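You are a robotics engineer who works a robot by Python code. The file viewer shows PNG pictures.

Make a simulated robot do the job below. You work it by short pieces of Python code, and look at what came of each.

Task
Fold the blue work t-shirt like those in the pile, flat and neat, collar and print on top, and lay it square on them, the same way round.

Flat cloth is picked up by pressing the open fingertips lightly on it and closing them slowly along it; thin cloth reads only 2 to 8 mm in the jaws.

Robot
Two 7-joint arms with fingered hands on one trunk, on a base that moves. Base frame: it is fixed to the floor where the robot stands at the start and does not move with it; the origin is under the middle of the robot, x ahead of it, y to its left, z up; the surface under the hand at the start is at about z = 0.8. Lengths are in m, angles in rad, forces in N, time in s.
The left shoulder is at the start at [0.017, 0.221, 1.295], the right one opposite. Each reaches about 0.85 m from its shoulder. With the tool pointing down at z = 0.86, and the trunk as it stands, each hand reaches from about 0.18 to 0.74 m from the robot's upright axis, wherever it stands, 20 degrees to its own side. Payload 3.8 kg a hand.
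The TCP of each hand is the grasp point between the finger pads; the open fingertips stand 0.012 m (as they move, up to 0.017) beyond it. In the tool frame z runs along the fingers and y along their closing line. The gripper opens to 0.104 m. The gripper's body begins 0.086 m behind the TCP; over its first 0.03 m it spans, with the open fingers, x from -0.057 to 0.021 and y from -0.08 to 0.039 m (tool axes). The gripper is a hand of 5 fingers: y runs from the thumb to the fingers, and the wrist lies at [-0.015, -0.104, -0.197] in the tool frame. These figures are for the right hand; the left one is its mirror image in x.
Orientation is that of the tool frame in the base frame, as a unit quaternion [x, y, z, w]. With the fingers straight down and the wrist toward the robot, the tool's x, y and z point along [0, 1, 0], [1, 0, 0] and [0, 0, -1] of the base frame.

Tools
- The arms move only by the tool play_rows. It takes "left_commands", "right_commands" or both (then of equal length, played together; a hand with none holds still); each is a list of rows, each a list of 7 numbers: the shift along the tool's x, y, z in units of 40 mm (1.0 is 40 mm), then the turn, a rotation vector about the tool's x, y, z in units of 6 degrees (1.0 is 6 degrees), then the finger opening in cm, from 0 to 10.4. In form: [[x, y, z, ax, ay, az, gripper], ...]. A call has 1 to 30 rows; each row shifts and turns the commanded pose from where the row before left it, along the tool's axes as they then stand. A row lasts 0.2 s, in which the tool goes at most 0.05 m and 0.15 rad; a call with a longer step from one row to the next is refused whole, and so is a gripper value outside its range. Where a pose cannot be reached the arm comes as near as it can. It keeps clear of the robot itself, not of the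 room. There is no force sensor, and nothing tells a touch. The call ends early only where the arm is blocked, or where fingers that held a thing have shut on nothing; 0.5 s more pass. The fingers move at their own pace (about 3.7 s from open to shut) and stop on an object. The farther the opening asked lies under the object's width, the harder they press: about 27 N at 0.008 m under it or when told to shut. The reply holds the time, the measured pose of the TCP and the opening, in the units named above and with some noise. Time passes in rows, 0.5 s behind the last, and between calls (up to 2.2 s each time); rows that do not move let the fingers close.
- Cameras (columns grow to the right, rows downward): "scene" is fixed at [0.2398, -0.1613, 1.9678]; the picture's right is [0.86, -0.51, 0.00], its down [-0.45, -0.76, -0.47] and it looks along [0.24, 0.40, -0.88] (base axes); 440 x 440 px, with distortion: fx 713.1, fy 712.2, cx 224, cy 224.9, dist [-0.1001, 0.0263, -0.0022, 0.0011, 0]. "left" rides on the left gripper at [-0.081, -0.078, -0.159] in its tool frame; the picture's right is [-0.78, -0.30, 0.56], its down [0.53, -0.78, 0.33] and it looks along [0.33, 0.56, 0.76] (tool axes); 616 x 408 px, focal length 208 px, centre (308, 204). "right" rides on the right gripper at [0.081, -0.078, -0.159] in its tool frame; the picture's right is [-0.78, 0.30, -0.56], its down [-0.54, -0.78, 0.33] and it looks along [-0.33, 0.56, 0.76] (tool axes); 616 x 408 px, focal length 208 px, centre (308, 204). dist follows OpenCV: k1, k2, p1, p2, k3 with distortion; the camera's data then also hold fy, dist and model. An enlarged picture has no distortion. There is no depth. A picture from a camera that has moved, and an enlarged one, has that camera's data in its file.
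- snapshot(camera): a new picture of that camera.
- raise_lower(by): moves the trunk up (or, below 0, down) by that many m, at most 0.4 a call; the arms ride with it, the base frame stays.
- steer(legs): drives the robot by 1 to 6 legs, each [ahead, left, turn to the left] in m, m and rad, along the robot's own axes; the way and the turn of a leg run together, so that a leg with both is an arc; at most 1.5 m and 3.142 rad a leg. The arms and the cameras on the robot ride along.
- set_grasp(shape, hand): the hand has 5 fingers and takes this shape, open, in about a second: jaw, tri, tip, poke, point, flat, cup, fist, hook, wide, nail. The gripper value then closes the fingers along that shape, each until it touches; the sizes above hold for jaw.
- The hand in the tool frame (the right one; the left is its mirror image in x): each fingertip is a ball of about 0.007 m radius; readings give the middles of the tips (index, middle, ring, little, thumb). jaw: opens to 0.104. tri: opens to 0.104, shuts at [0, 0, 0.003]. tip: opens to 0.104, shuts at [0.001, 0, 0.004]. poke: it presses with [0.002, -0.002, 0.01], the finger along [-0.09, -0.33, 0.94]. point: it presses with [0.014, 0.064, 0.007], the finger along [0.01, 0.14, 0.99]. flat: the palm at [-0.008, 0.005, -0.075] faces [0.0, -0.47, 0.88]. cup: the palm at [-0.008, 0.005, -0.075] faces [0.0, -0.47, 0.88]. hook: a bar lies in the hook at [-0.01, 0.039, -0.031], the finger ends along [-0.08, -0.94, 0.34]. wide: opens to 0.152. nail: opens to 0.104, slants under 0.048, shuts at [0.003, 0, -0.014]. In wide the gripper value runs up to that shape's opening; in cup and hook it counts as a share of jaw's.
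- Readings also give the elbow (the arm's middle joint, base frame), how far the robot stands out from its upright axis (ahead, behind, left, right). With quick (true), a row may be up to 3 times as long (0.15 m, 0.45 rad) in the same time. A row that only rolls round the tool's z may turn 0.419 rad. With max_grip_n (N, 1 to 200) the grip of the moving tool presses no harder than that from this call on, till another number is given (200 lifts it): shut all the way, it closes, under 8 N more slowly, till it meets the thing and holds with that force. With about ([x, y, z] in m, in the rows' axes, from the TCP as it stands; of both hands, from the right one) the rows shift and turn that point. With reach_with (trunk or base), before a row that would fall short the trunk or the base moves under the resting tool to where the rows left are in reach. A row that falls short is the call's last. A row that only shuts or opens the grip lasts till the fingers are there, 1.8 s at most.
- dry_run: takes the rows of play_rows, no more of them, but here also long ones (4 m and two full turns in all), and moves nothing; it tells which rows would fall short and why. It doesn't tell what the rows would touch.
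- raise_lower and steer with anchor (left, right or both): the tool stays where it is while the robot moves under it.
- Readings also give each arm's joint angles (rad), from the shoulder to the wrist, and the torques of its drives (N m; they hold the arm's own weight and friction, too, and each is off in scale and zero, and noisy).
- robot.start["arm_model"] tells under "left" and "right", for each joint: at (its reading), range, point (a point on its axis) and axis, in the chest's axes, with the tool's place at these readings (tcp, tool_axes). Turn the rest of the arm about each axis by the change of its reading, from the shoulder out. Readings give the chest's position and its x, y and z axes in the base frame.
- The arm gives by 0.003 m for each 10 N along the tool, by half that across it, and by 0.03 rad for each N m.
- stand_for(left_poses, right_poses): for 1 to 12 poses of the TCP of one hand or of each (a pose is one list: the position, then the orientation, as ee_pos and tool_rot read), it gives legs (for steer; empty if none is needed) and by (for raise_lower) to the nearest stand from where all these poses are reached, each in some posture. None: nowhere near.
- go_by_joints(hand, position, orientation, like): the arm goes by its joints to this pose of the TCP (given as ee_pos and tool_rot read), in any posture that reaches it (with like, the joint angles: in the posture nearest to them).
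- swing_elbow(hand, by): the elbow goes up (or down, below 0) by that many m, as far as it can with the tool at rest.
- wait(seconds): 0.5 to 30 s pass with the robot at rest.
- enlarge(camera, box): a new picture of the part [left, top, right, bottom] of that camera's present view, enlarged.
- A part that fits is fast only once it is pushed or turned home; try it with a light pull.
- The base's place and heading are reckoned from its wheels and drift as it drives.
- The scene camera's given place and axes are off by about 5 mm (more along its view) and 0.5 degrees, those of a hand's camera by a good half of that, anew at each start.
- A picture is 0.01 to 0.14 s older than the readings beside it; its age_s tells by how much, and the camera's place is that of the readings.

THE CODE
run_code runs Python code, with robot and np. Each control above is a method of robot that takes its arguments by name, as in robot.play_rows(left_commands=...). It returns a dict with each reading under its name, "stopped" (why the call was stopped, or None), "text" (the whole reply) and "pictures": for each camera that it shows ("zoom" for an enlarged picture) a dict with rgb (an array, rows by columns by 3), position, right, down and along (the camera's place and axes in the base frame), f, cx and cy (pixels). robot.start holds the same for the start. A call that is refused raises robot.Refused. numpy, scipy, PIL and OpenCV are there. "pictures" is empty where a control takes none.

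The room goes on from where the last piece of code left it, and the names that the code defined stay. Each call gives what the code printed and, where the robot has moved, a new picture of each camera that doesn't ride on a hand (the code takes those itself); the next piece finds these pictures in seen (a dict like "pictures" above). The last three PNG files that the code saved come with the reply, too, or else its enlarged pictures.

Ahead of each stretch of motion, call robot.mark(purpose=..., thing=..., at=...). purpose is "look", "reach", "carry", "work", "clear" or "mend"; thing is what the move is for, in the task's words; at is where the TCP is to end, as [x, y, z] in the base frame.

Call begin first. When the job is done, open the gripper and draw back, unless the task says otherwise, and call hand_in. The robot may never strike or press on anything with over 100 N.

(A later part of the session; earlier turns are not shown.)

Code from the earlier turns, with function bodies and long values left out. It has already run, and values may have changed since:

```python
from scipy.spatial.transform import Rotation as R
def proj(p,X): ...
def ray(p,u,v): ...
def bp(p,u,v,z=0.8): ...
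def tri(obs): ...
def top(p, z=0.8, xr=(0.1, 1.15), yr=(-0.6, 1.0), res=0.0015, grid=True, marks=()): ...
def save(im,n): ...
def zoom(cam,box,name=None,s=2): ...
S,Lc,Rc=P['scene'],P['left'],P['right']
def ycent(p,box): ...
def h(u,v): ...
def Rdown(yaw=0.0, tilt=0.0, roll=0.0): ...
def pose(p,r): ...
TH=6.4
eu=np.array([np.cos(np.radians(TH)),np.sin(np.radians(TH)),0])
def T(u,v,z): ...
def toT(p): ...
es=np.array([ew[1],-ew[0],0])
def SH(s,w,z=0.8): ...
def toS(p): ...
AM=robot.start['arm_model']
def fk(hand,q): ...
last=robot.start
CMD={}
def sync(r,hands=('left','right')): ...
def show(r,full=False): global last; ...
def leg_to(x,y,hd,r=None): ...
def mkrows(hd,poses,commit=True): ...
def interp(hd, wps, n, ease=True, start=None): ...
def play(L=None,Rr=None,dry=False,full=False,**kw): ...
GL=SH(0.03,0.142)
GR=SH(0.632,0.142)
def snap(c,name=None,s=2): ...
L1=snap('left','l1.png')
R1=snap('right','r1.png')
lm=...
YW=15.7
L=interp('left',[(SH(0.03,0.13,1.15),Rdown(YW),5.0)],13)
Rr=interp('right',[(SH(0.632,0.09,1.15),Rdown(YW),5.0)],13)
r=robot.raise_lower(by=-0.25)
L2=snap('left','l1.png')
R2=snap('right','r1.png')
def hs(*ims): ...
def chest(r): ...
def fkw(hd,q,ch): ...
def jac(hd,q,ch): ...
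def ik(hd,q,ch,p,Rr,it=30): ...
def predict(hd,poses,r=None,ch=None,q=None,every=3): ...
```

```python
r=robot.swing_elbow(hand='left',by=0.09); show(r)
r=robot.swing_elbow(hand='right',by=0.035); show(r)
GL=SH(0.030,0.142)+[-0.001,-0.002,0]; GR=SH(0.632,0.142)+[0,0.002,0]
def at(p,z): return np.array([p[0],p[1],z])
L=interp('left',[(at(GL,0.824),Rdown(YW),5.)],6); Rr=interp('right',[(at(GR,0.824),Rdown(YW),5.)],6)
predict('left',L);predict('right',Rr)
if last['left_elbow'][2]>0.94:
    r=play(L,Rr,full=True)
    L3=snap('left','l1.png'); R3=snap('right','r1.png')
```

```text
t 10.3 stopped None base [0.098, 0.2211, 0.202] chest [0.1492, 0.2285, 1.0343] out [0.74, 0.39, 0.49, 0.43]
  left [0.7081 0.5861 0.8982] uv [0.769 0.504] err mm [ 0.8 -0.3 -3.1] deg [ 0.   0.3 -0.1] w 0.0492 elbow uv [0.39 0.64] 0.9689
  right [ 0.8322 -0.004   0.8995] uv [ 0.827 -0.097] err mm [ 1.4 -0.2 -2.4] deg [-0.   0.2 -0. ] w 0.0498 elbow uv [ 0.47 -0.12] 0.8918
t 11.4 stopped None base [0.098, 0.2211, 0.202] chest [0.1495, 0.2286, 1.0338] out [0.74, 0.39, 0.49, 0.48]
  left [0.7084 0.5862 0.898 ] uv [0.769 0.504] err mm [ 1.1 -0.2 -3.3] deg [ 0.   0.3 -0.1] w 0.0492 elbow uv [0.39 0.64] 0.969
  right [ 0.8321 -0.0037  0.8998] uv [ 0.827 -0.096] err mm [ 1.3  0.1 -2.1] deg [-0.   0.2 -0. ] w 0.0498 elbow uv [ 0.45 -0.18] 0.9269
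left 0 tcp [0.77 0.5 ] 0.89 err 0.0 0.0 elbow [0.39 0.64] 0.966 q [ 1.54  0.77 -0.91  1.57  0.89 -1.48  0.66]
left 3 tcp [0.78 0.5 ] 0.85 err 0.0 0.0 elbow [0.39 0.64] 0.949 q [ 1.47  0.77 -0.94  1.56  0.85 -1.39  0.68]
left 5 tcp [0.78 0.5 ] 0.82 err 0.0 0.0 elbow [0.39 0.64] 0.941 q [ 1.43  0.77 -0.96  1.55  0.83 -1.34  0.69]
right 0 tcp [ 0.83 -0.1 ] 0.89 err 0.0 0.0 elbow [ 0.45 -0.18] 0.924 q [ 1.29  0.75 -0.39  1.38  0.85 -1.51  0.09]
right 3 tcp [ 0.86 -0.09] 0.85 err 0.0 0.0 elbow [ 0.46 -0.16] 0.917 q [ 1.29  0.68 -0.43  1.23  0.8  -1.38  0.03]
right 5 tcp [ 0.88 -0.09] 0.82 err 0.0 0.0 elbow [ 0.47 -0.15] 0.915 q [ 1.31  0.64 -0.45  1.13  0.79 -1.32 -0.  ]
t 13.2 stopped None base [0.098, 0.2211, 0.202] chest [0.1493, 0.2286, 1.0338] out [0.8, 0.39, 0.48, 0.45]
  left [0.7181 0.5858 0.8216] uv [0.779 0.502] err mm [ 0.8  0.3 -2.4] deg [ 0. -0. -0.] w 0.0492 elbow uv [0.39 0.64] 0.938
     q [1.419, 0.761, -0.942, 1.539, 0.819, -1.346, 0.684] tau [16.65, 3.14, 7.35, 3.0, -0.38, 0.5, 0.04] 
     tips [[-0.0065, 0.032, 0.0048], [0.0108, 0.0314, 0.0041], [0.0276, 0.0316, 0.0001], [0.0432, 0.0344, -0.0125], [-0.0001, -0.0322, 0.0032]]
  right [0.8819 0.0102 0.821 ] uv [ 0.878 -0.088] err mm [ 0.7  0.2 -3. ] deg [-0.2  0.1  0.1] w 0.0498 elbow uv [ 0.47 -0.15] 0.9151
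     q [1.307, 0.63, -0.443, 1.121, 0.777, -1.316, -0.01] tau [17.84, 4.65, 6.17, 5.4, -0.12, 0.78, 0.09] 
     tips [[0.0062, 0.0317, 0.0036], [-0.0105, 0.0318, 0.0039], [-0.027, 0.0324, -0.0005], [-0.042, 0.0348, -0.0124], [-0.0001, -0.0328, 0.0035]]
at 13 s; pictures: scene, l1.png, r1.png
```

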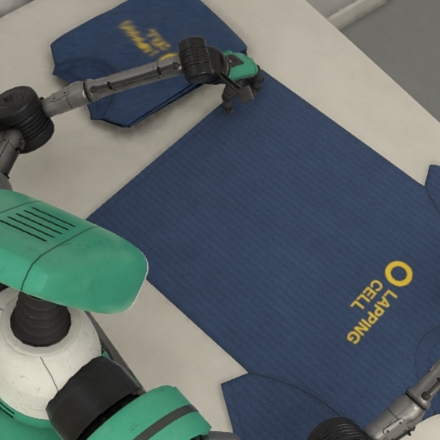

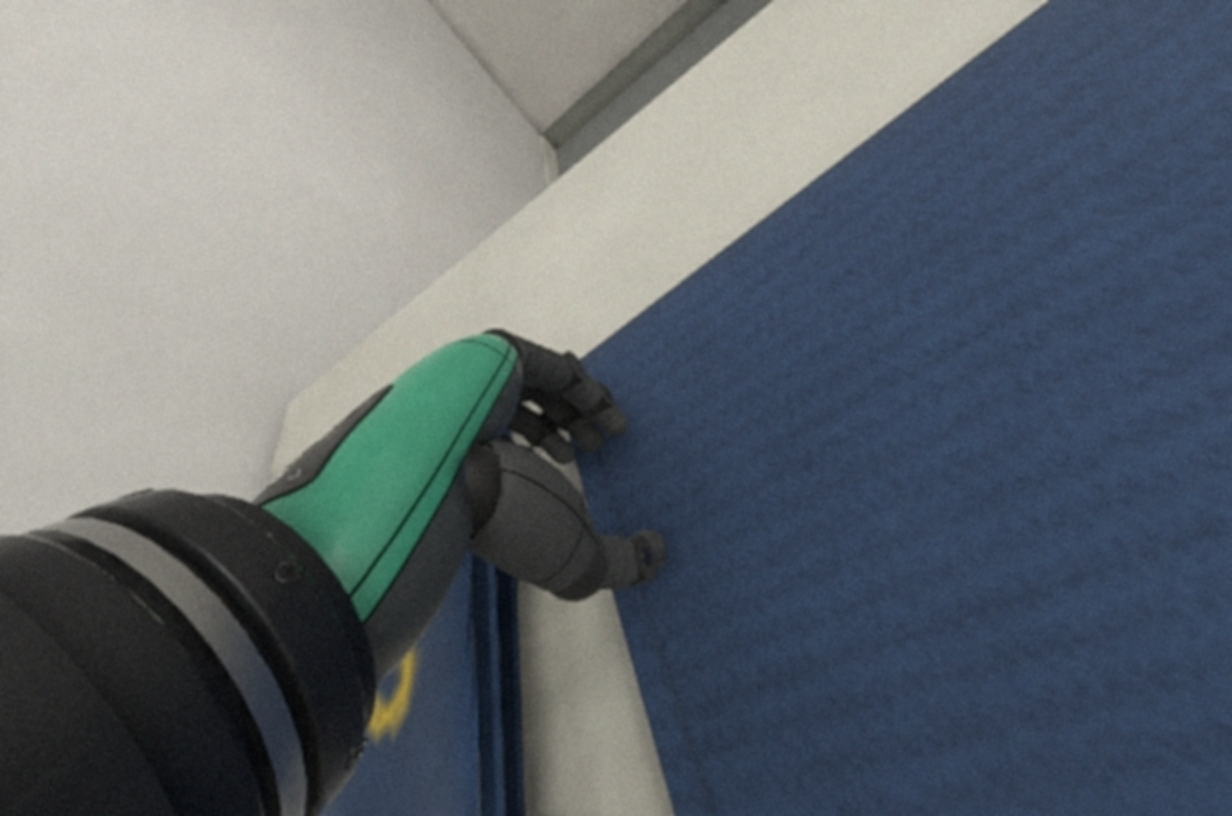

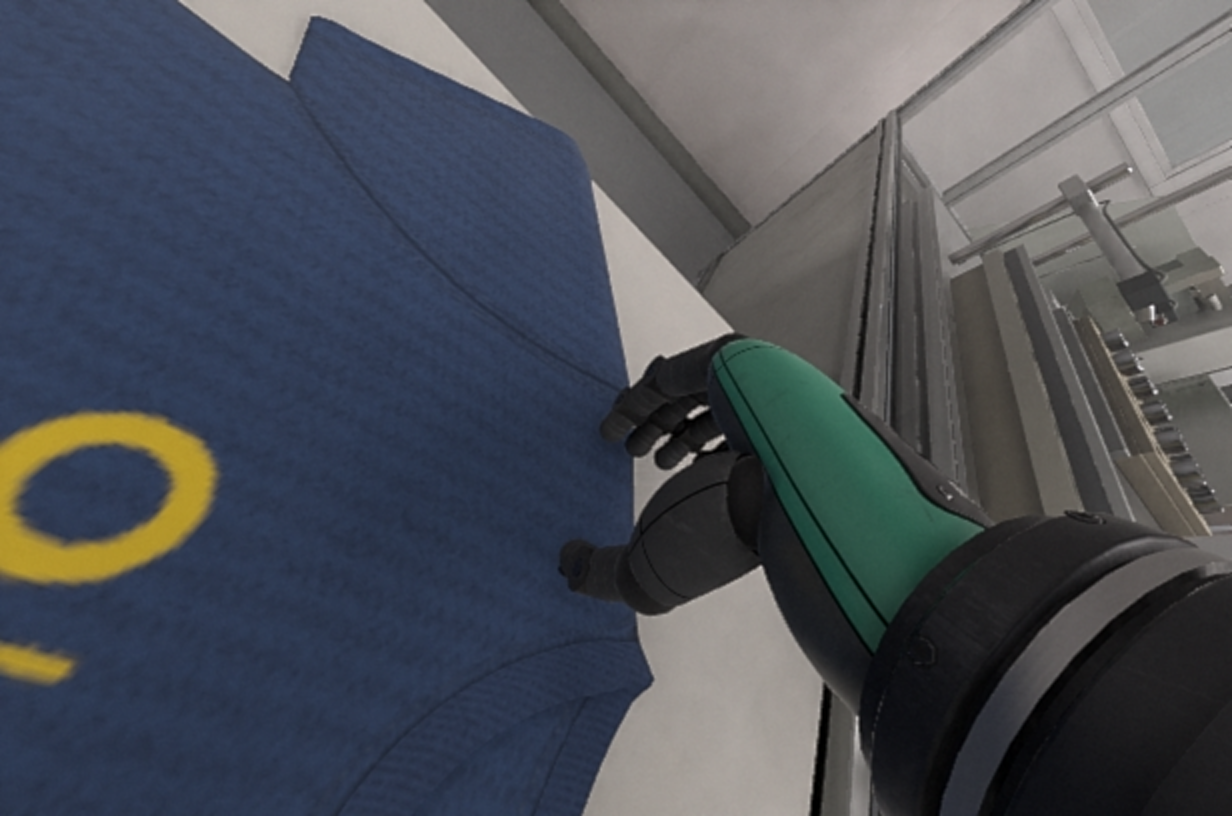

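```python
def force(hd,r,r0):
    J=jac(hd,r[hd+'_joint angles'],chest(r)); dt=np.array(r[hd+'_joint torques'])-np.array(r0[hd+'_joint torques'])
    return -np.linalg.lstsq(J[:3].T,dt,rcond=None)[0]
sync(last); r0=last
def step(dl,dr,n=1,g=None,full=False):
    L=interp('left',[(CMD['left'][0]+dl,CMD['left'][1],g if g is not None else CMD['left'][2])],n,ease=False) if dl is not None else None
    Rr=interp('right',[(CMD['right'][0]+dr,CMD['right'][1],g if g is not None else CMD['right'][2])],n,ease=False) if dr is not None else None
    return play(L,Rr,full=full)
done={'left':False,'right':False}
for i in range(5):
    d={k:np.array([0,0,0 if done[k] else (-0.005 if i==0 else -0.003)]) for k in done}
    r=step(d['left'],d['right'])
    for k in done:
        F=force(k,r,r0); e=r[k+'_ee_pos'][2]-CMD[k][0][2]; print('   ',k,'F',F.round(1),'ez',round(e*1000,1),[t[2] for t in r[k+'_fingertips']])
        if F[2]>5 or e>0.002: done[k]=True
    if all(done.values()): break
```

```text
t 14.5 stopped None base [0.098, 0.2211, 0.202] chest [0.1494, 0.2285, 1.0338] out [0.8, 0.39, 0.49, 0.45]
  left [0.7171 0.5854 0.8169] uv [0.778 0.502] err mm [-1.  -0.4  0.3] deg [-0.   0.2  0. ] w 0.0492 elbow uv [0.38 0.64] 0.9359
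  right [0.8818 0.0108 0.8169] uv [ 0.878 -0.088] err mm [-0.1  0.6  0.9] deg [-0.1  0.1 -0.2] w 0.0498 elbow uv [ 0.47 -0.15] 0.913
    left F [ 0.7  0.4 -1.1] ez 0.3 [0.0048, 0.0041, 0.0001, -0.0125, 0.0032]
    right F [-0.8 -0.4  0.2] ez 0.9 [0.0036, 0.0039, -0.0005, -0.0124, 0.0035]
t 15.1 stopped None base [0.098, 0.2211, 0.202] chest [0.1495, 0.2284, 1.0336] out [0.8, 0.39, 0.48, 0.45]
  left [0.7176 0.5858 0.8139] uv [0.778 0.502] err mm [-0.5  0.   0.3] deg [-0.   0.2  0.2] w 0.0492 elbow uv [0.38 0.64] 0.935
  right [0.8823 0.0106 0.8139] uv [ 0.878 -0.088] err mm [0.4 0.4 0.9] deg [-0.1  0.1 -0.2] w 0.0498 elbow uv [ 0.47 -0.15] 0.912
    left F [-2.1  0.7  0.8] ez 0.3 [0.0048, 0.0041, 0.0001, -0.0125, 0.0032]
    right F [-0.5 -0.9  0.4] ez 0.9 [0.0036, 0.0039, -0.0005, -0.0124, 0.0035]
t 15.8 stopped None base [0.098, 0.2211, 0.202] chest [0.1492, 0.2284, 1.0337] out [0.8, 0.39, 0.48, 0.45]
  left [0.7177 0.5858 0.8115] uv [0.779 0.502] err mm [-0.4  0.   0.9] deg [-0.   0.2  0.2] w 0.0494 elbow uv [0.38 0.64] 0.934
  right [0.8822 0.0111 0.8113] uv [ 0.878 -0.087] err mm [0.3 0.9 1.3] deg [-0.1  0.1 -0.2] w 0.0498 elbow uv [ 0.46 -0.15] 0.9108
    left F [-0.6  0.3  1.6] ez 0.9 [0.0048, 0.0041, 0.0001, -0.0125, 0.0025]
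    right F [-1.4 -1.   0.4] ez 1.3 [0.0036, 0.0039, -0.0005, -0.0124, 0.0035]
t 16.5 stopped None base [0.098, 0.2211, 0.202] chest [0.1487, 0.2282, 1.0339] out [0.8, 0.39, 0.48, 0.45]
  left [0.7176 0.5854 0.8111] uv [0.778 0.502] err mm [-0.5 -0.4  3.5] deg [ 0.  -0.2  0. ] w 0.0498 elbow uv [0.38 0.64] 0.934
  right [0.8816 0.0104 0.8086] uv [ 0.877 -0.088] err mm [-0.3  0.2  1.6] deg [-0.1  0.1 -0.2] w 0.0498 elbow uv [ 0.46 -0.15] 0.9099
    left F [ 0.5 -0.1  5.5] ez 3.5 [0.0048, 0.0041, 0.0001, -0.0125, 0.0025]
    right F [-1.2 -0.8  0.2] ez 1.6 [0.0036, 0.0039, -0.0005, -0.0124, 0.0035]
t 17.0 stopped None base [0.098, 0.2211, 0.202] chest [0.1485, 0.2283, 1.0339] out [0.8, 0.39, 0.48, 0.45]
  left [0.7178 0.5853 0.8111] uv [0.779 0.502] err mm [-0.3 -0.5  3.5] deg [ 0.  -0.2  0. ] w 0.0498 elbow uv [0.38 0.64] 0.9339
  right [0.8815 0.0102 0.8069] uv [ 0.877 -0.088] err mm [-0.4  0.   2.9] deg [-0.1 -0.1  0. ] w 0.0498 elbow uv [ 0.46 -0.15] 0.909
    left F [-1.   0.4  6. ] ez 3.5 [0.0048, 0.0041, 0.0001, -0.0125, 0.0025]
    right F [-0.5 -0.1  2.2] ez 2.9 [0.0036, 0.0039, -0.0005, -0.0124, 0.0035]
at 17 s; pictures: scene
```

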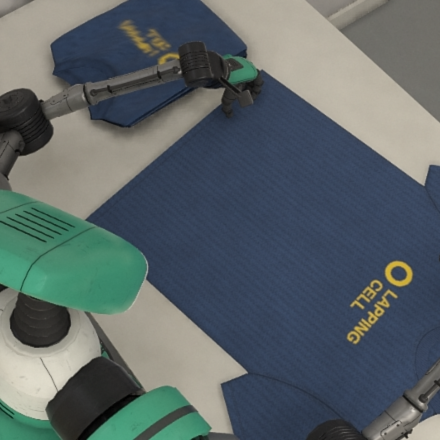

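```python
gs=[5.0]+list(np.linspace(5,0,13)[1:])+[0,0]
L=[(CMD['left'][0].copy(),CMD['left'][1],g) for g in gs]
Rr=[(CMD['right'][0]+[0,0,-0.002],CMD['right'][1],g) for g in gs]
r=play(L,Rr,full=True)
for k in done: print(k,force(k,r,r0).round(1))
L4=zoom('left',[240,160,400,320],'l1.png'); R4=zoom('right',[220,160,380,320],'r1.png')
```

```text
t 21.6 stopped None base [0.098, 0.2211, 0.202] chest [0.1483, 0.2285, 1.0338] out [0.78, 0.39, 0.49, 0.45]
  left [0.717  0.5859 0.8102] uv [0.778 0.502] err mm [-1.1  0.1  2.6] deg [-0.1 -0.1  0.2] w 0.0034 elbow uv [0.38 0.64] 0.9329
     q [1.396, 0.764, -0.944, 1.541, 0.806, -1.323, 0.691] tau [14.93, 1.89, 5.45, 2.32, -0.12, 0.09, -0.03] 
     tips [[-0.014, 0.0072, 0.003], [0.0109, 0.0065, 0.0018], [0.0271, 0.0039, -0.0007], [0.0429, 0.0066, -0.0116], [-0.002, -0.0002, -0.0006]]
  right [0.8813 0.0106 0.8059] uv [ 0.877 -0.088] err mm [-0.6  0.4  3.9] deg [ 0.3  0.  -0. ] w 0.0078 elbow uv [ 0.46 -0.15] 0.908
     q [1.278, 0.628, -0.438, 1.117, 0.778, -1.286, -0.012] tau [15.24, 3.89, 4.39, 4.08, -0.2, 0.25, 0.0] 
     tips [[0.0066, 0.0119, 0.0025], [-0.0098, 0.0107, 0.0031], [-0.0271, 0.0077, 0.0013], [-0.0431, 0.0081, -0.0111], [0.0021, -0.0011, -0.0001]]
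left [-2.   1.1  4.2]
right [-0.2 -0.6  4.6]
at 22 s; pictures: scene, l1.png, r1.png
```

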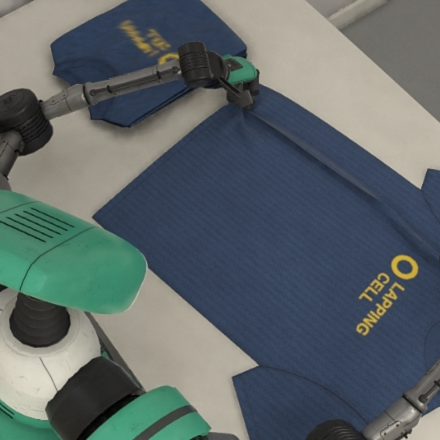

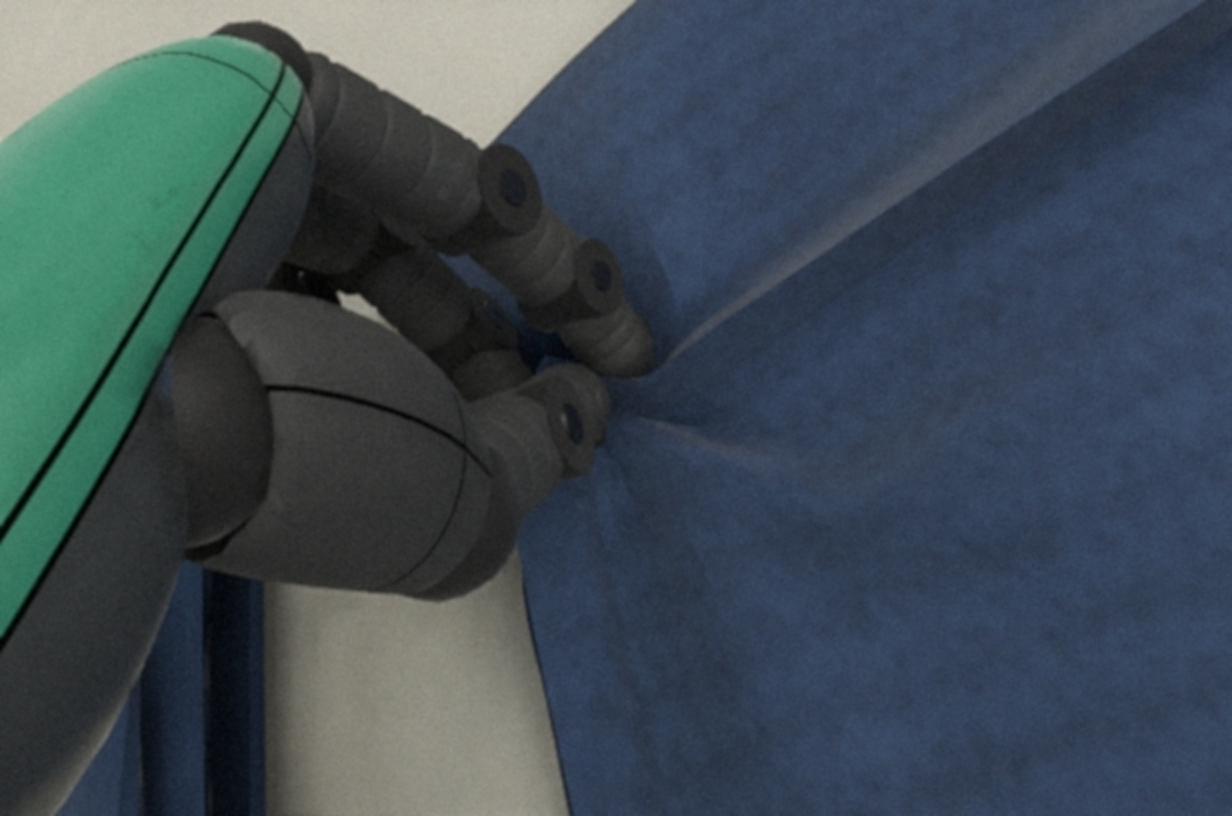

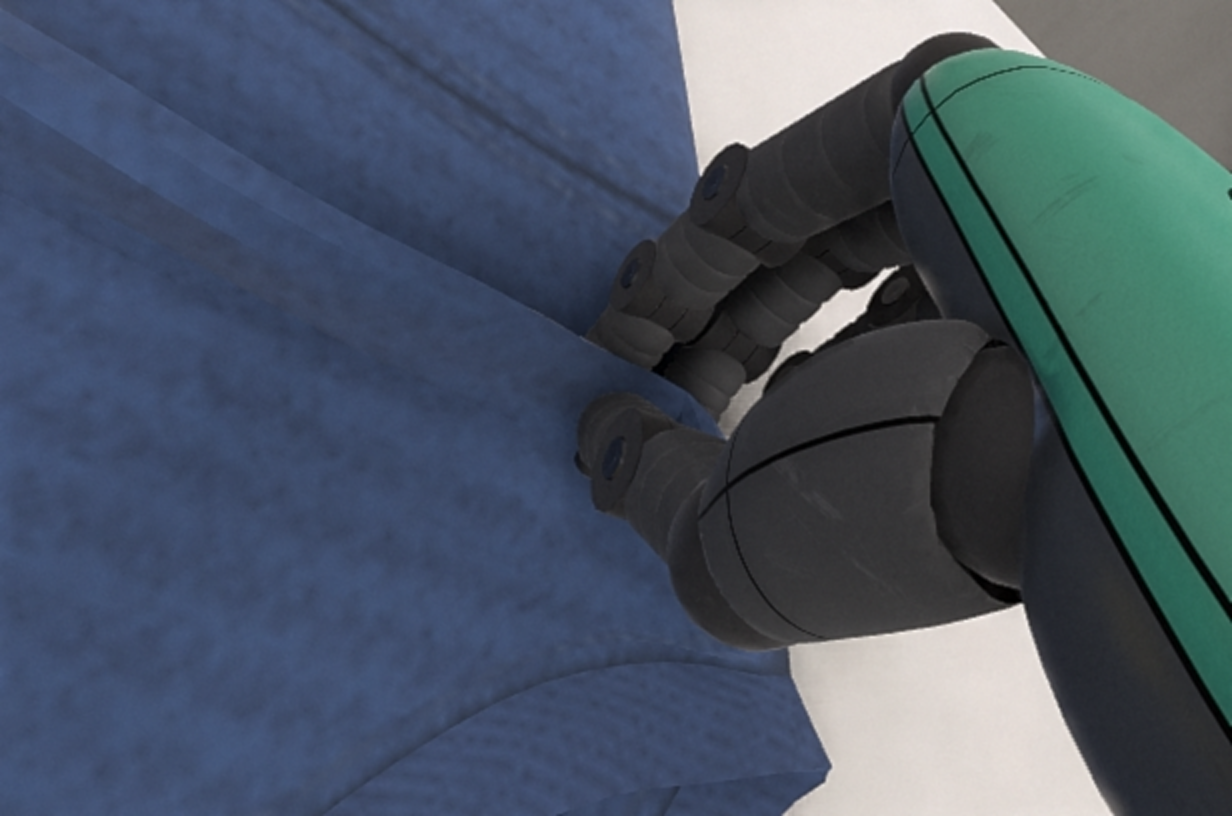

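```python
robot.mark(purpose='work',thing='blue work t-shirt',at=[float(x) for x in at(GR,0.90)])
L=interp('left',[(at(GL,0.90)-0.002*es,Rdown(YW),0)],7); Rr=interp('right',[(at(GR,0.897)+0.002*es,Rdown(YW),0)],7)
r=play(L,Rr,full=True)
L5=snap('left','l1.png'); R5=snap('right','r1.png'); Z=zoom('scene',[150,20,330,200],'z.png')
```

```text
t 24.0 stopped None base [0.098, 0.2211, 0.202] chest [0.1498, 0.2286, 1.0325] out [0.78, 0.39, 0.48, 0.45]
  left [0.7164 0.5879 0.9008] uv [0.777 0.504] err mm [-0.4  0.4  0.8] deg [0.1 0.1 0.1] w 0.0 elbow uv [0.4  0.63] 0.969
     q [1.569, 0.74, -0.908, 1.517, 0.894, -1.491, 0.637] tau [17.61, 1.7, 7.24, 2.25, -0.55, 0.45, -0.01] 
     tips [[-0.0143, 0.0062, 0.0038], [0.0123, 0.0073, 0.0039], [0.0272, 0.0015, -0.0004], [0.042, 0.0031, -0.0116], [-0.0011, 0.0021, -0.0004]]
  right [0.8818 0.0076 0.8982] uv [ 0.877 -0.091] err mm [ 0.  -0.5  1.2] deg [ 0.2  0.4 -0. ] w 0.0061 elbow uv [ 0.48 -0.14] 0.952
     q [1.48, 0.63, -0.464, 1.082, 0.803, -1.449, -0.014] tau [18.5, 3.22, 5.95, 4.96, -0.36, 0.78, 0.03] 
     tips [[0.0057, 0.0117, 0.0036], [-0.0096, 0.0095, 0.0039], [-0.0272, 0.0058, 0.0], [-0.0427, 0.0061, -0.0127], [0.0021, -0.0011, -0.0001]]
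at 25 s; pictures: scene, l1.png, r1.png, z.png
```

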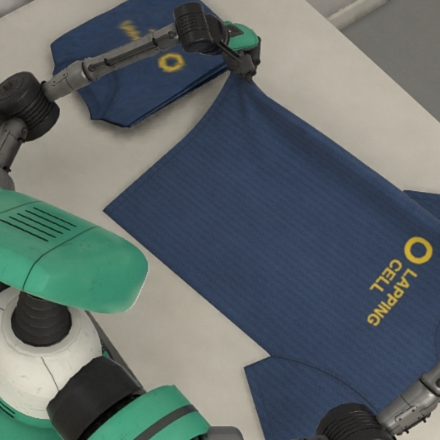

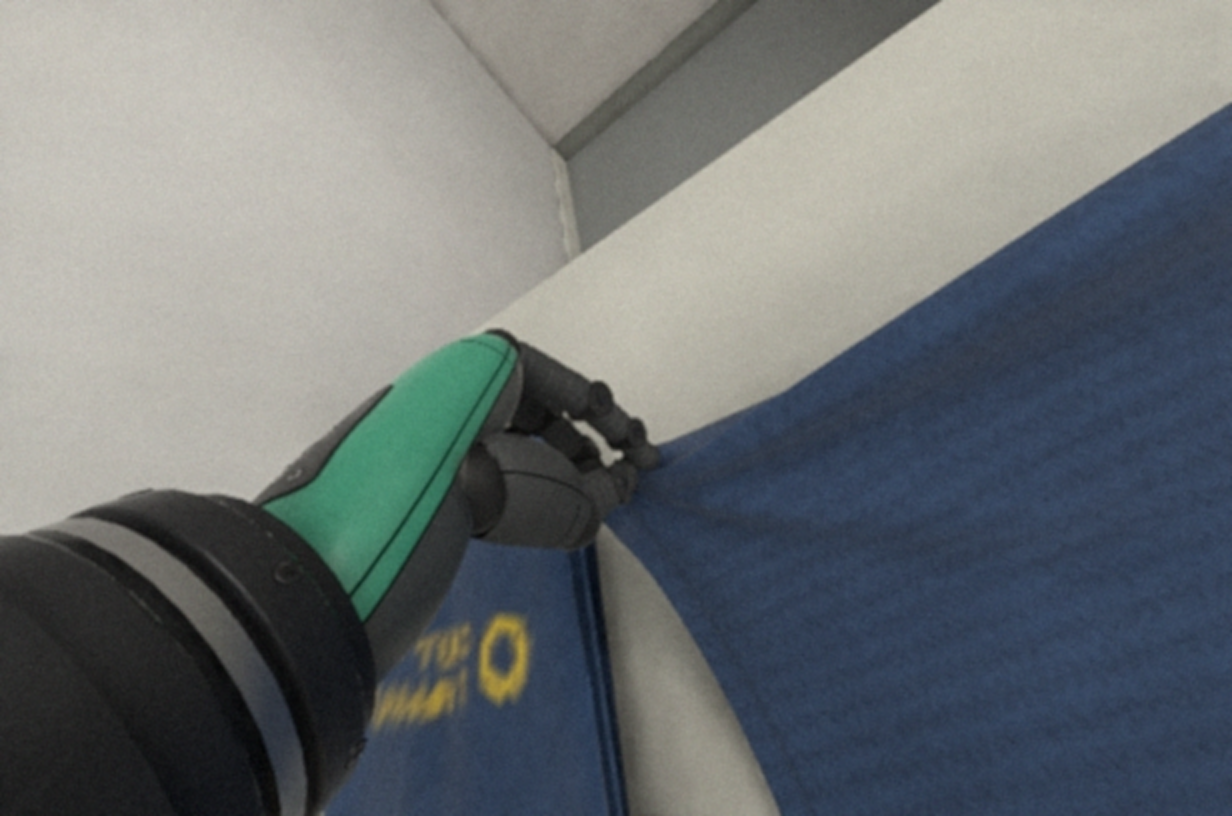

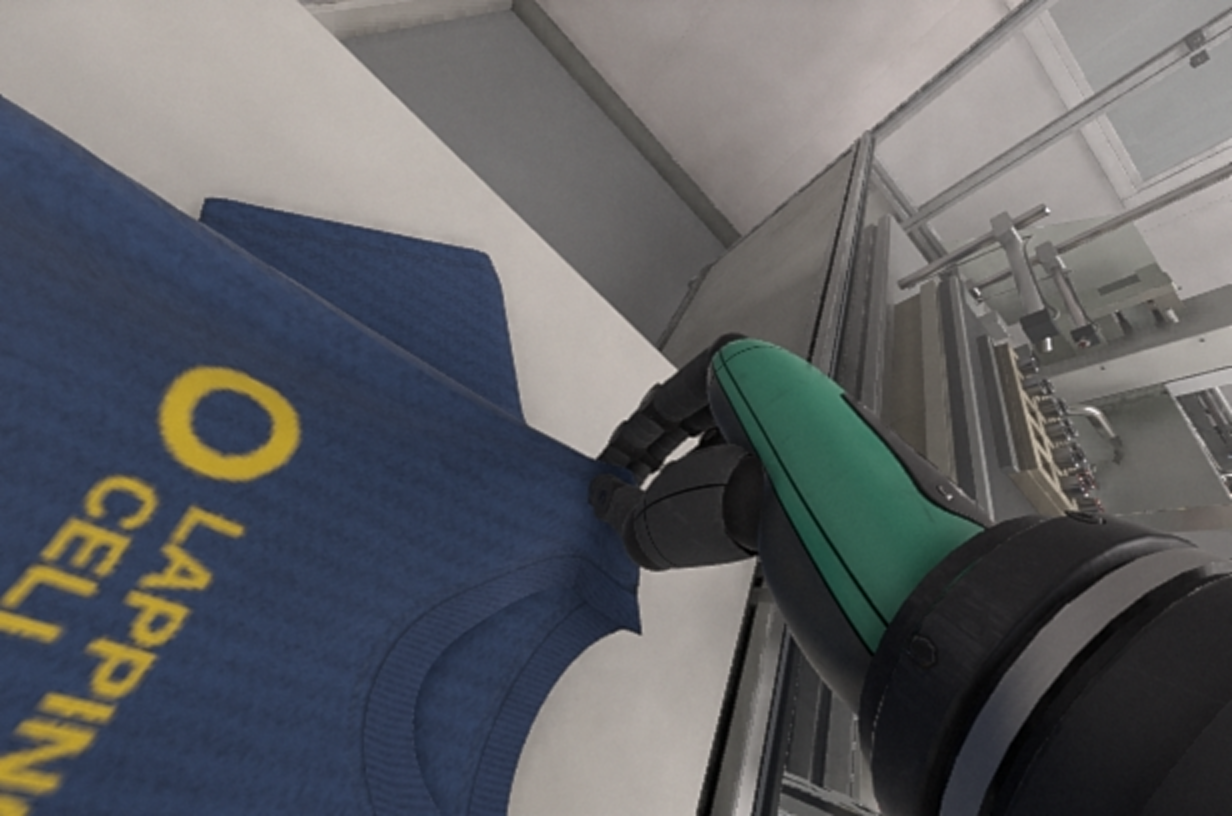

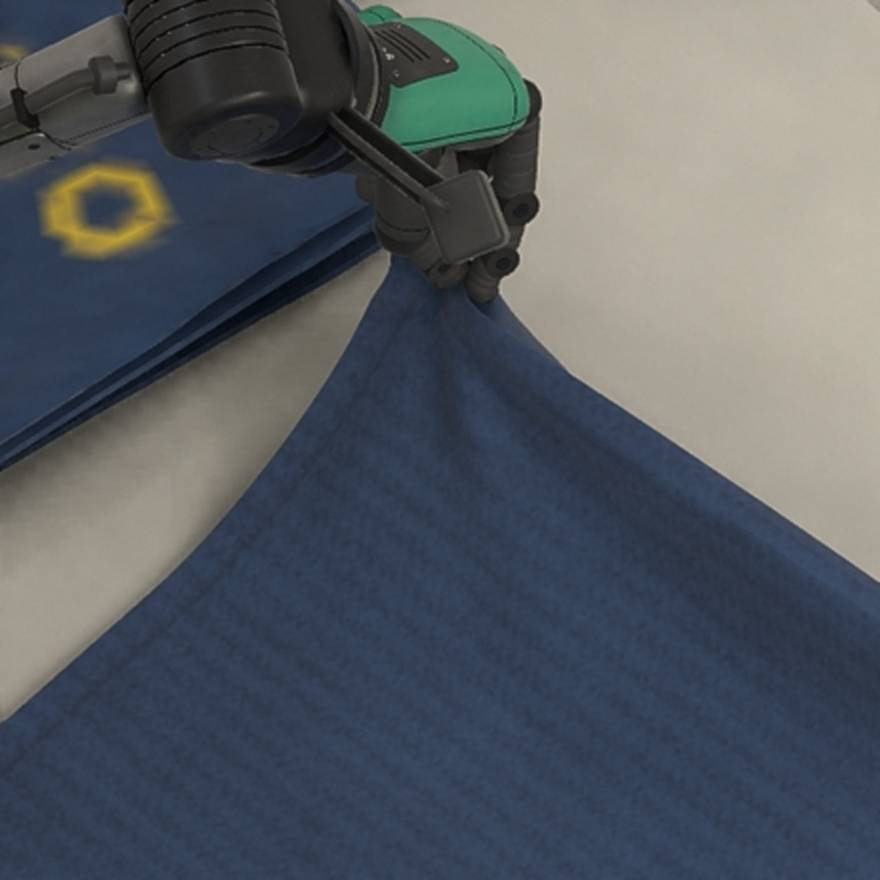

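```python
VL,VR=0.495,-0.110
robot.mark(purpose='work',thing='blue work t-shirt',at=[float(x) for x in T(0.895,VR,1.35)])
L=interp('left',[(T(0.895,VL,1.10),Rdown(TH,42),0)],14); Rr=interp('right',[(T(0.895,VR,1.098),Rdown(TH,42),0)],14)
print([round(float(np.linalg.norm(a[0]-b[0])),4) for a,b in zip(L,Rr)])
ql=predict('left',L,every=5);qr=predict('right',Rr,every=5)
chUp=(np.array([0.0714,0.2125,1.2961]),np.array([[0.9786, 0.2045, -0.0214], [-0.2045, 0.9789, 0.0022], [0.0214, 0.0022, 0.9998]]).T)
predict('left',[(T(0.895,VL,1.35),Rdown(TH,42),0)],ch=chUp,q=ql);predict('right',[(T(0.895,VR,1.35),Rdown(TH,42),0)],ch=chUp,q=qr)
d=play(L,Rr,dry=True)
if 'every row' in d['text']:
    r=play(L,Rr,full=True)
    L5=snap('left','l1.png'); R5=snap('right','r1.png')
```

```text
[0.6022, 0.6019, 0.6017, 0.6015, 0.6014, 0.6015, 0.6016, 0.6019, 0.6024, 0.6029, 0.6034, 0.604, 0.6046, 0.605]
left 0 tcp [0.78 0.5 ] 0.91 err 0.0 0.0 elbow [0.4  0.63] 0.97 q [ 1.57  0.74 -0.9   1.52  0.88 -1.47  0.63]
left 5 tcp [0.83 0.5 ] 0.98 err 0.0 0.0 elbow [0.41 0.63] 0.984 q [ 1.63  0.72 -0.87  1.5   0.79 -1.29  0.59]
left 10 tcp [0.88 0.5 ] 1.07 err 0.0 0.0 elbow [0.42 0.62] 0.996 q [ 1.69  0.66 -0.84  1.41  0.69 -1.03  0.53]
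left 13 tcp [0.89 0.5 ] 1.1 err 0.0 0.0 elbow [0.43 0.61] 1.002 q [ 1.72  0.63 -0.83  1.34  0.65 -0.9   0.5 ]
right 0 tcp [ 0.88 -0.09] 0.91 err 0.0 0.0 elbow [ 0.48 -0.15] 0.949 q [ 1.46  0.64 -0.45  1.13  0.8  -1.43  0.01]
right 5 tcp [ 0.88 -0.1 ] 0.98 err 0.0 0.0 elbow [ 0.46 -0.17] 0.945 q [ 1.41  0.72 -0.38  1.34  0.75 -1.32  0.11]
right 10 tcp [ 0.89 -0.11] 1.06 err 0.0 0.0 elbow [ 0.46 -0.18] 0.944 q [ 1.39  0.76 -0.31  1.48  0.64 -1.14  0.22]
right 13 tcp [ 0.9  -0.11] 1.1 err 0.0 0.0 elbow [ 0.46 -0.18] 0.944 q [ 1.39  0.75 -0.28  1.51  0.58 -1.07  0.26]
left 0 tcp [0.89 0.5 ] 1.35 err 0.0 0.0 elbow [0.38 0.55] 1.306 q [ 1.57  0.41 -0.95  0.82  0.76 -0.64  0.32]
right 0 tcp [ 0.9  -0.11] 1.35 err 0.0 0.0 elbow [ 0.41 -0.15] 1.245 q [ 1.28  0.61 -0.42  1.12  0.56 -0.86  0.16]
every row is in reach
left fingertips at the last pose, as now bent (base frame): [[0.843, 0.579, 1.101], [0.841, 0.605, 1.101], [0.832, 0.619, 1.1], [0.824, 0.634, 1.11], [0.836, 0.592, 1.101]]
right fingertips at the last pose, as now bent (base frame): [[0.914, -0.008, 1.105], [0.912, -0.02, 1.103], [0.909, -0.037, 1.102], [0.904, -0.054, 1.112], [0.901, -0.011, 1.098]]
t 28.5 stopped None base [0.098, 0.2211, 0.202] chest [0.1492, 0.2285, 1.0341] out [0.83, 0.39, 0.46, 0.48]
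  left [0.8341 0.5921 1.0995] uv [0.895 0.495] err mm [-0.1  0.4 -0.5] deg [-0.3  0.4 -0.1] w 0.0 elbow uv [0.42 0.61] 1.004
     q [1.717, 0.628, -0.831, 1.333, 0.66, -0.902, 0.497] tau [19.47, 1.3, 6.88, 2.59, -0.59, 0.86, -0.07] 
     tips [[-0.0146, 0.0045, 0.0039], [0.0105, 0.0072, 0.0038], [0.0272, 0.0015, -0.0004], [0.042, 0.0031, -0.0116], [-0.0017, 0.0016, -0.0002]]
  right [ 0.9021 -0.0105  1.0994] uv [ 0.895 -0.111] err mm [ 0.4 -1.   1.4] deg [ 0.4  0.  -0.2] w 0.0047 elbow uv [ 0.46 -0.18] 0.9441
     q [1.382, 0.74, -0.267, 1.506, 0.576, -1.07, 0.251] tau [16.24, 4.48, 6.74, 3.96, -0.83, 1.19, 0.05] 
     tips [[0.0008, 0.0132, 0.0032], [-0.0112, 0.0091, 0.0035], [-0.027, 0.005, -0.0001], [-0.0427, 0.0061, -0.0127], [0.0004, -0.001, -0.0006]]
at 29 s; pictures: scene, l1.png, r1.png
```

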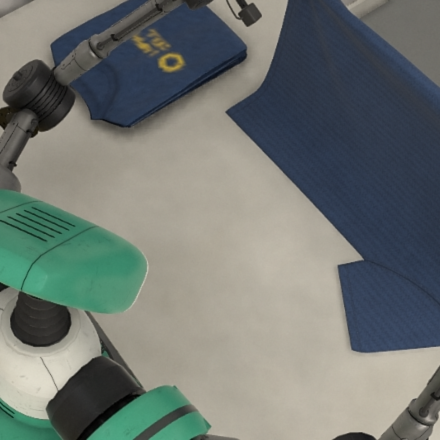

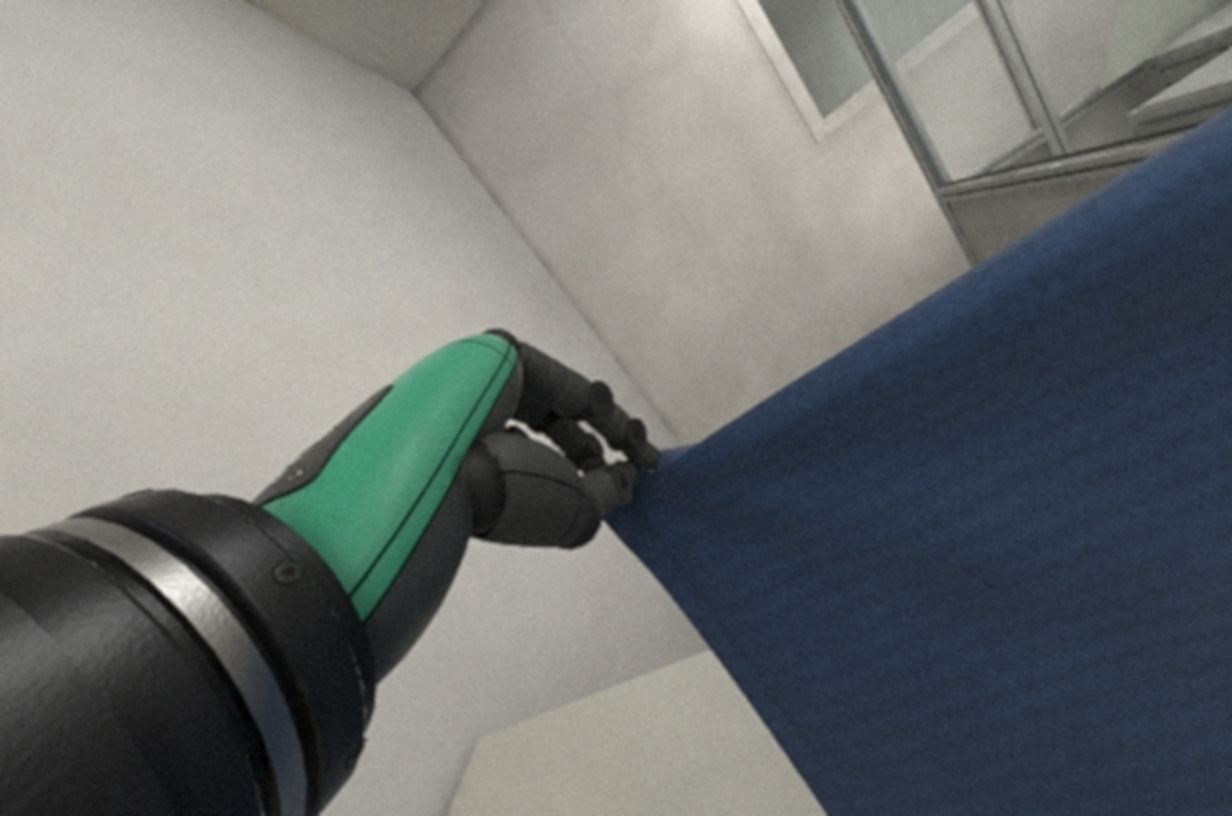

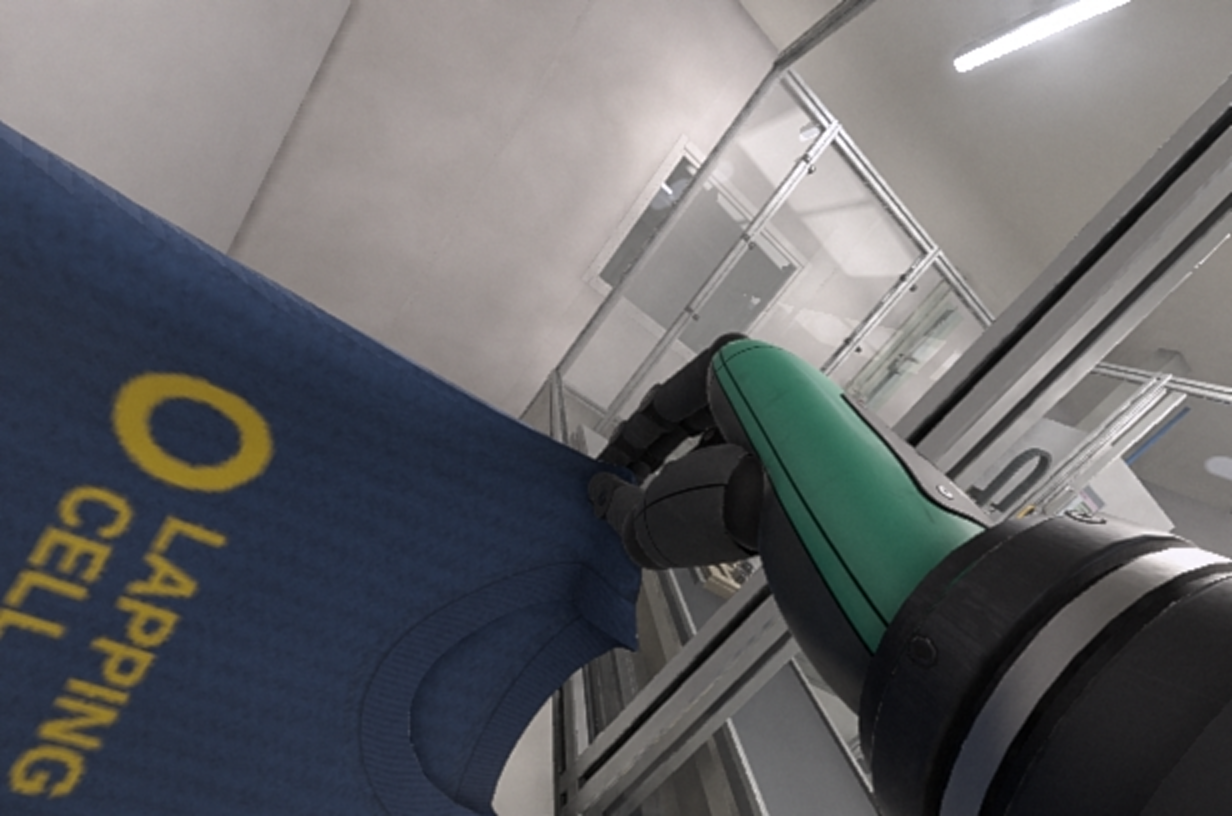

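```python
print(toT(bp(seen['scene'],226,111,0.802)))
r=robot.raise_lower(by=0.25); show(r,True); print(r['trunk travel left (down, up)'])
Z=zoom('scene',[220,0,440,220],'z.png'); R5=snap('right','r1.png')
```

```text
[0.75194137 0.51179789]
t 33.1 stopped None base [0.098, 0.2211, 0.202] chest [0.0728, 0.2125, 1.2965] out [0.83, 0.39, 0.36, 0.44]
  left [0.8359 0.5922 1.3474] uv [0.897 0.495] err mm [  1.7   0.5 247.4] deg [-0.3  0.  -0.2] w 0.0 elbow uv [0.39 0.52] 1.276
     q [1.435, 0.271, -0.492, 0.82, 0.517, -0.74, 0.105] tau [21.91, 1.02, 3.1, 6.26, -0.17, 1.08, -0.03] 
     tips [[-0.0146, 0.0045, 0.0039], [0.0105, 0.0072, 0.0038], [0.0272, 0.0015, -0.0004], [0.042, 0.0031, -0.0116], [-0.0017, 0.0016, -0.0002]]
  right [ 0.9036 -0.0099  1.3465] uv [ 0.897 -0.111] err mm [  1.9  -0.4 248.5] deg [-0.1  0.1  0.1] w 0.0047 elbow uv [ 0.42 -0.13] 1.233
     q [1.237, 0.517, -0.25, 1.115, 0.469, -0.894, 0.059] tau [20.28, 3.09, 4.55, 5.49, -0.46, 1.17, -0.03] 
     tips [[0.0008, 0.0132, 0.0032], [-0.0112, 0.0091, 0.0035], [-0.027, 0.005, -0.0001], [-0.0427, 0.0061, -0.0127], [0.0004, -0.001, -0.0006]]
[-0.366, 0.09]
at 34 s; pictures: scene, z.png, r1.png
```

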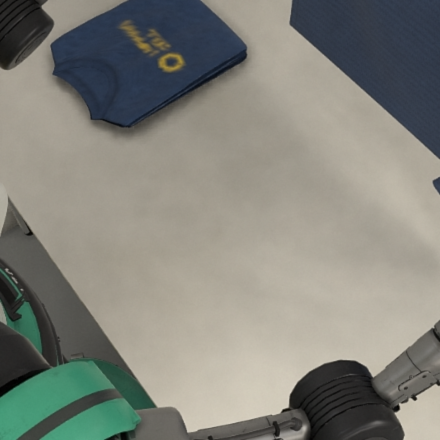

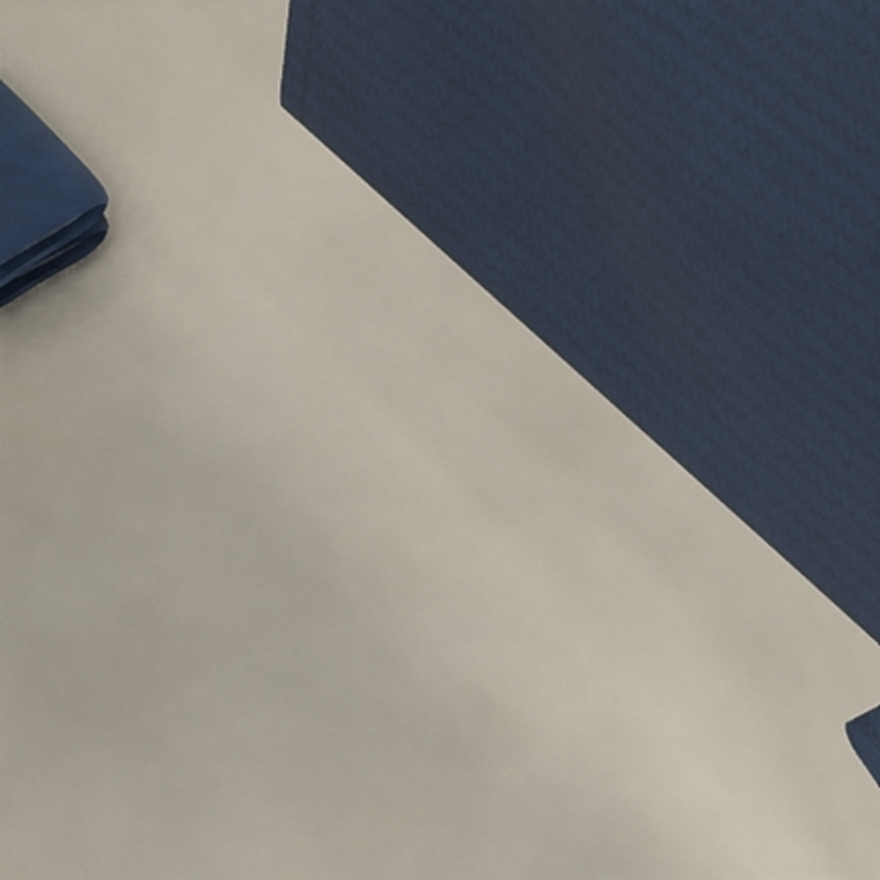

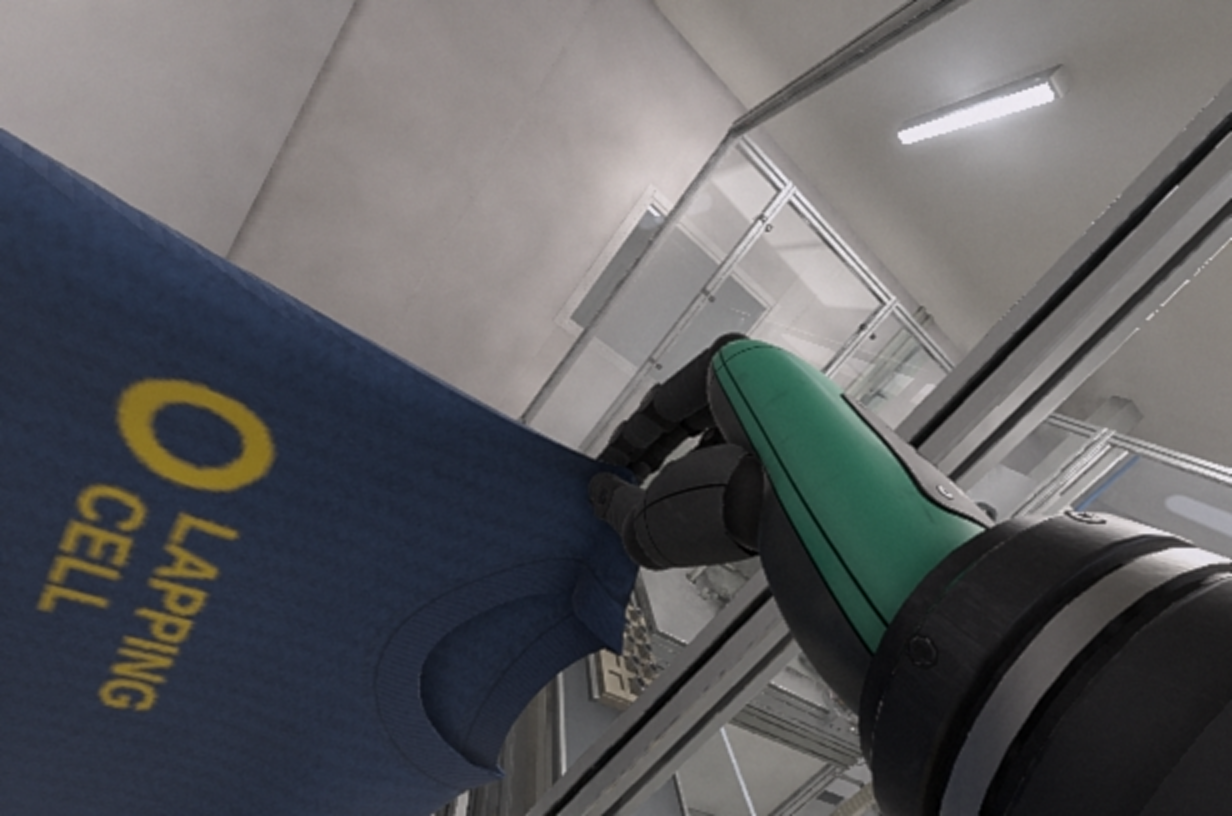

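```python
sync(last)
def bpu(p,u_,v_,U):
    d=ray(p,u_,v_); t=(U-p['position']@eu)/(d@eu); X=p['position']+t*d; return toT(X).round(3),X[2].round(3)
for U in (0.87,0.89,0.91): print(U,bpu(Z,140,52,U),bpu(Z,423,362,U))
def lay(v,z0,UE=0.375,zend=0.826):
    return [(T(0.80,v,1.27),Rdown(TH,42),0),(T(0.60,v,1.07),Rdown(TH,38),0),(T(0.43,v,0.895),Rdown(TH,28),0),(T(UE,v,zend+0.02),Rdown(TH,25),0)]
L=interp('left',lay(VL,0),30); Rr=interp('right',lay(VR,0),30)
predict('left',L,every=4);predict('right',Rr,every=4)
d=play(L,Rr,dry=True)
```

```text
0.87 (array([0.87 , 0.475]), np.float64(1.006)) (array([0.87 , 0.095]), np.float64(0.96))
0.89 (array([0.89 , 0.496]), np.float64(0.976)) (array([0.89 , 0.104]), np.float64(0.929))
0.91 (array([0.91 , 0.516]), np.float64(0.947)) (array([0.91 , 0.113]), np.float64(0.898))
left 0 tcp [0.89 0.5 ] 1.34 err 0.0 0.0 elbow [0.39 0.53] 1.258 q [ 1.37  0.31 -0.49  0.93  0.5  -0.77  0.15]
left 4 tcp [0.83 0.5 ] 1.29 err 0.0 0.0 elbow [0.35 0.57] 1.19 q [ 1.09  0.46 -0.45  1.38  0.43 -0.88  0.3 ]
left 8 tcp [0.75 0.49] 1.23 err 0.0 0.0 elbow [0.28 0.6 ] 1.132 q [ 0.75  0.62 -0.37  1.77  0.37 -0.92  0.44]
left 12 tcp [0.67 0.49] 1.15 err 0.0 0.0 elbow [0.19 0.63] 1.096 q [ 0.33  0.74 -0.24  2.08  0.27 -0.86  0.57]
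left 16 tcp [0.59 0.5 ] 1.06 err 0.0 0.0 elbow [0.09 0.63] 1.082 q [-0.16  0.76 -0.07  2.27  0.09 -0.7   0.68]
left 20 tcp [0.51 0.5 ] 0.98 err 0.0 0.0 elbow [-0.   0.6] 1.09 q [-0.55  0.68  0.04  2.32 -0.07 -0.53  0.69]
left 24 tcp [0.44 0.49] 0.9 err 0.0 0.0 elbow [-0.06  0.57] 1.106 q [-0.8   0.55  0.07  2.28 -0.2  -0.33  0.68]
left 28 tcp [0.39 0.5 ] 0.85 err 0.0 0.0 elbow [-0.09  0.54] 1.121 q [-0.94  0.44  0.08  2.21 -0.27 -0.18  0.66]
left 29 tcp [0.37 0.5 ] 0.85 err 0.0 0.0 elbow [-0.1   0.53] 1.124 q [-0.95  0.43  0.08  2.2  -0.29 -0.15  0.65]
right 0 tcp [ 0.89 -0.11] 1.34 err 0.0 0.0 elbow [ 0.41 -0.13] 1.219 q [ 1.18  0.54 -0.24  1.2   0.47 -0.91  0.09]
right 4 tcp [ 0.83 -0.11] 1.29 err 0.0 0.0 elbow [ 0.37 -0.17] 1.161 q [ 0.87  0.64 -0.14  1.57  0.46 -0.97  0.21]
right 8 tcp [ 0.75 -0.11] 1.23 err 0.0 0.0 elbow [ 0.29 -0.2 ] 1.109 q [ 0.45  0.72  0.04  1.92  0.44 -0.97  0.33]
right 12 tcp [ 0.67 -0.11] 1.15 err 0.0 0.0 elbow [ 0.19 -0.2 ] 1.069 q [-0.04  0.66  0.26  2.2   0.39 -0.87  0.36]
right 16 tcp [ 0.59 -0.11] 1.06 err 0.0 0.0 elbow [ 0.07 -0.17] 1.061 q [-0.48  0.49  0.39  2.36  0.33 -0.65  0.3 ]
right 20 tcp [ 0.51 -0.11] 0.98 err 0.0 0.0 elbow [-0.01 -0.14] 1.094 q [-0.81  0.35  0.4   2.38  0.3  -0.42  0.24]
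right 24 tcp [ 0.44 -0.11] 0.9 err 0.0 0.0 elbow [-0.06 -0.12] 1.13 q [-1.01  0.28  0.34  2.31  0.28 -0.19  0.18]
right 28 tcp [ 0.39 -0.11] 0.85 err 0.0 0.0 elbow [-0.08 -0.11] 1.153 q [-1.12  0.24  0.29  2.22  0.25 -0.04  0.16]
right 29 tcp [ 0.37 -0.11] 0.85 err 0.0 0.0 elbow [-0.08 -0.11] 1.156 q [-1.13  0.24  0.28  2.2   0.25 -0.01  0.15]
every row is in reach
left fingertips at the last pose, as now bent (base frame): [[0.323, 0.522, 0.847], [0.322, 0.547, 0.848], [0.313, 0.562, 0.849], [0.308, 0.576, 0.861], [0.317, 0.533, 0.85]]
right fingertips at the last pose, as now bent (base frame): [[0.397, -0.062, 0.849], [0.395, -0.075, 0.848], [0.391, -0.091, 0.85], [0.39, -0.107, 0.861], [0.383, -0.065, 0.847]]
at 34 s; pictures: scene
```

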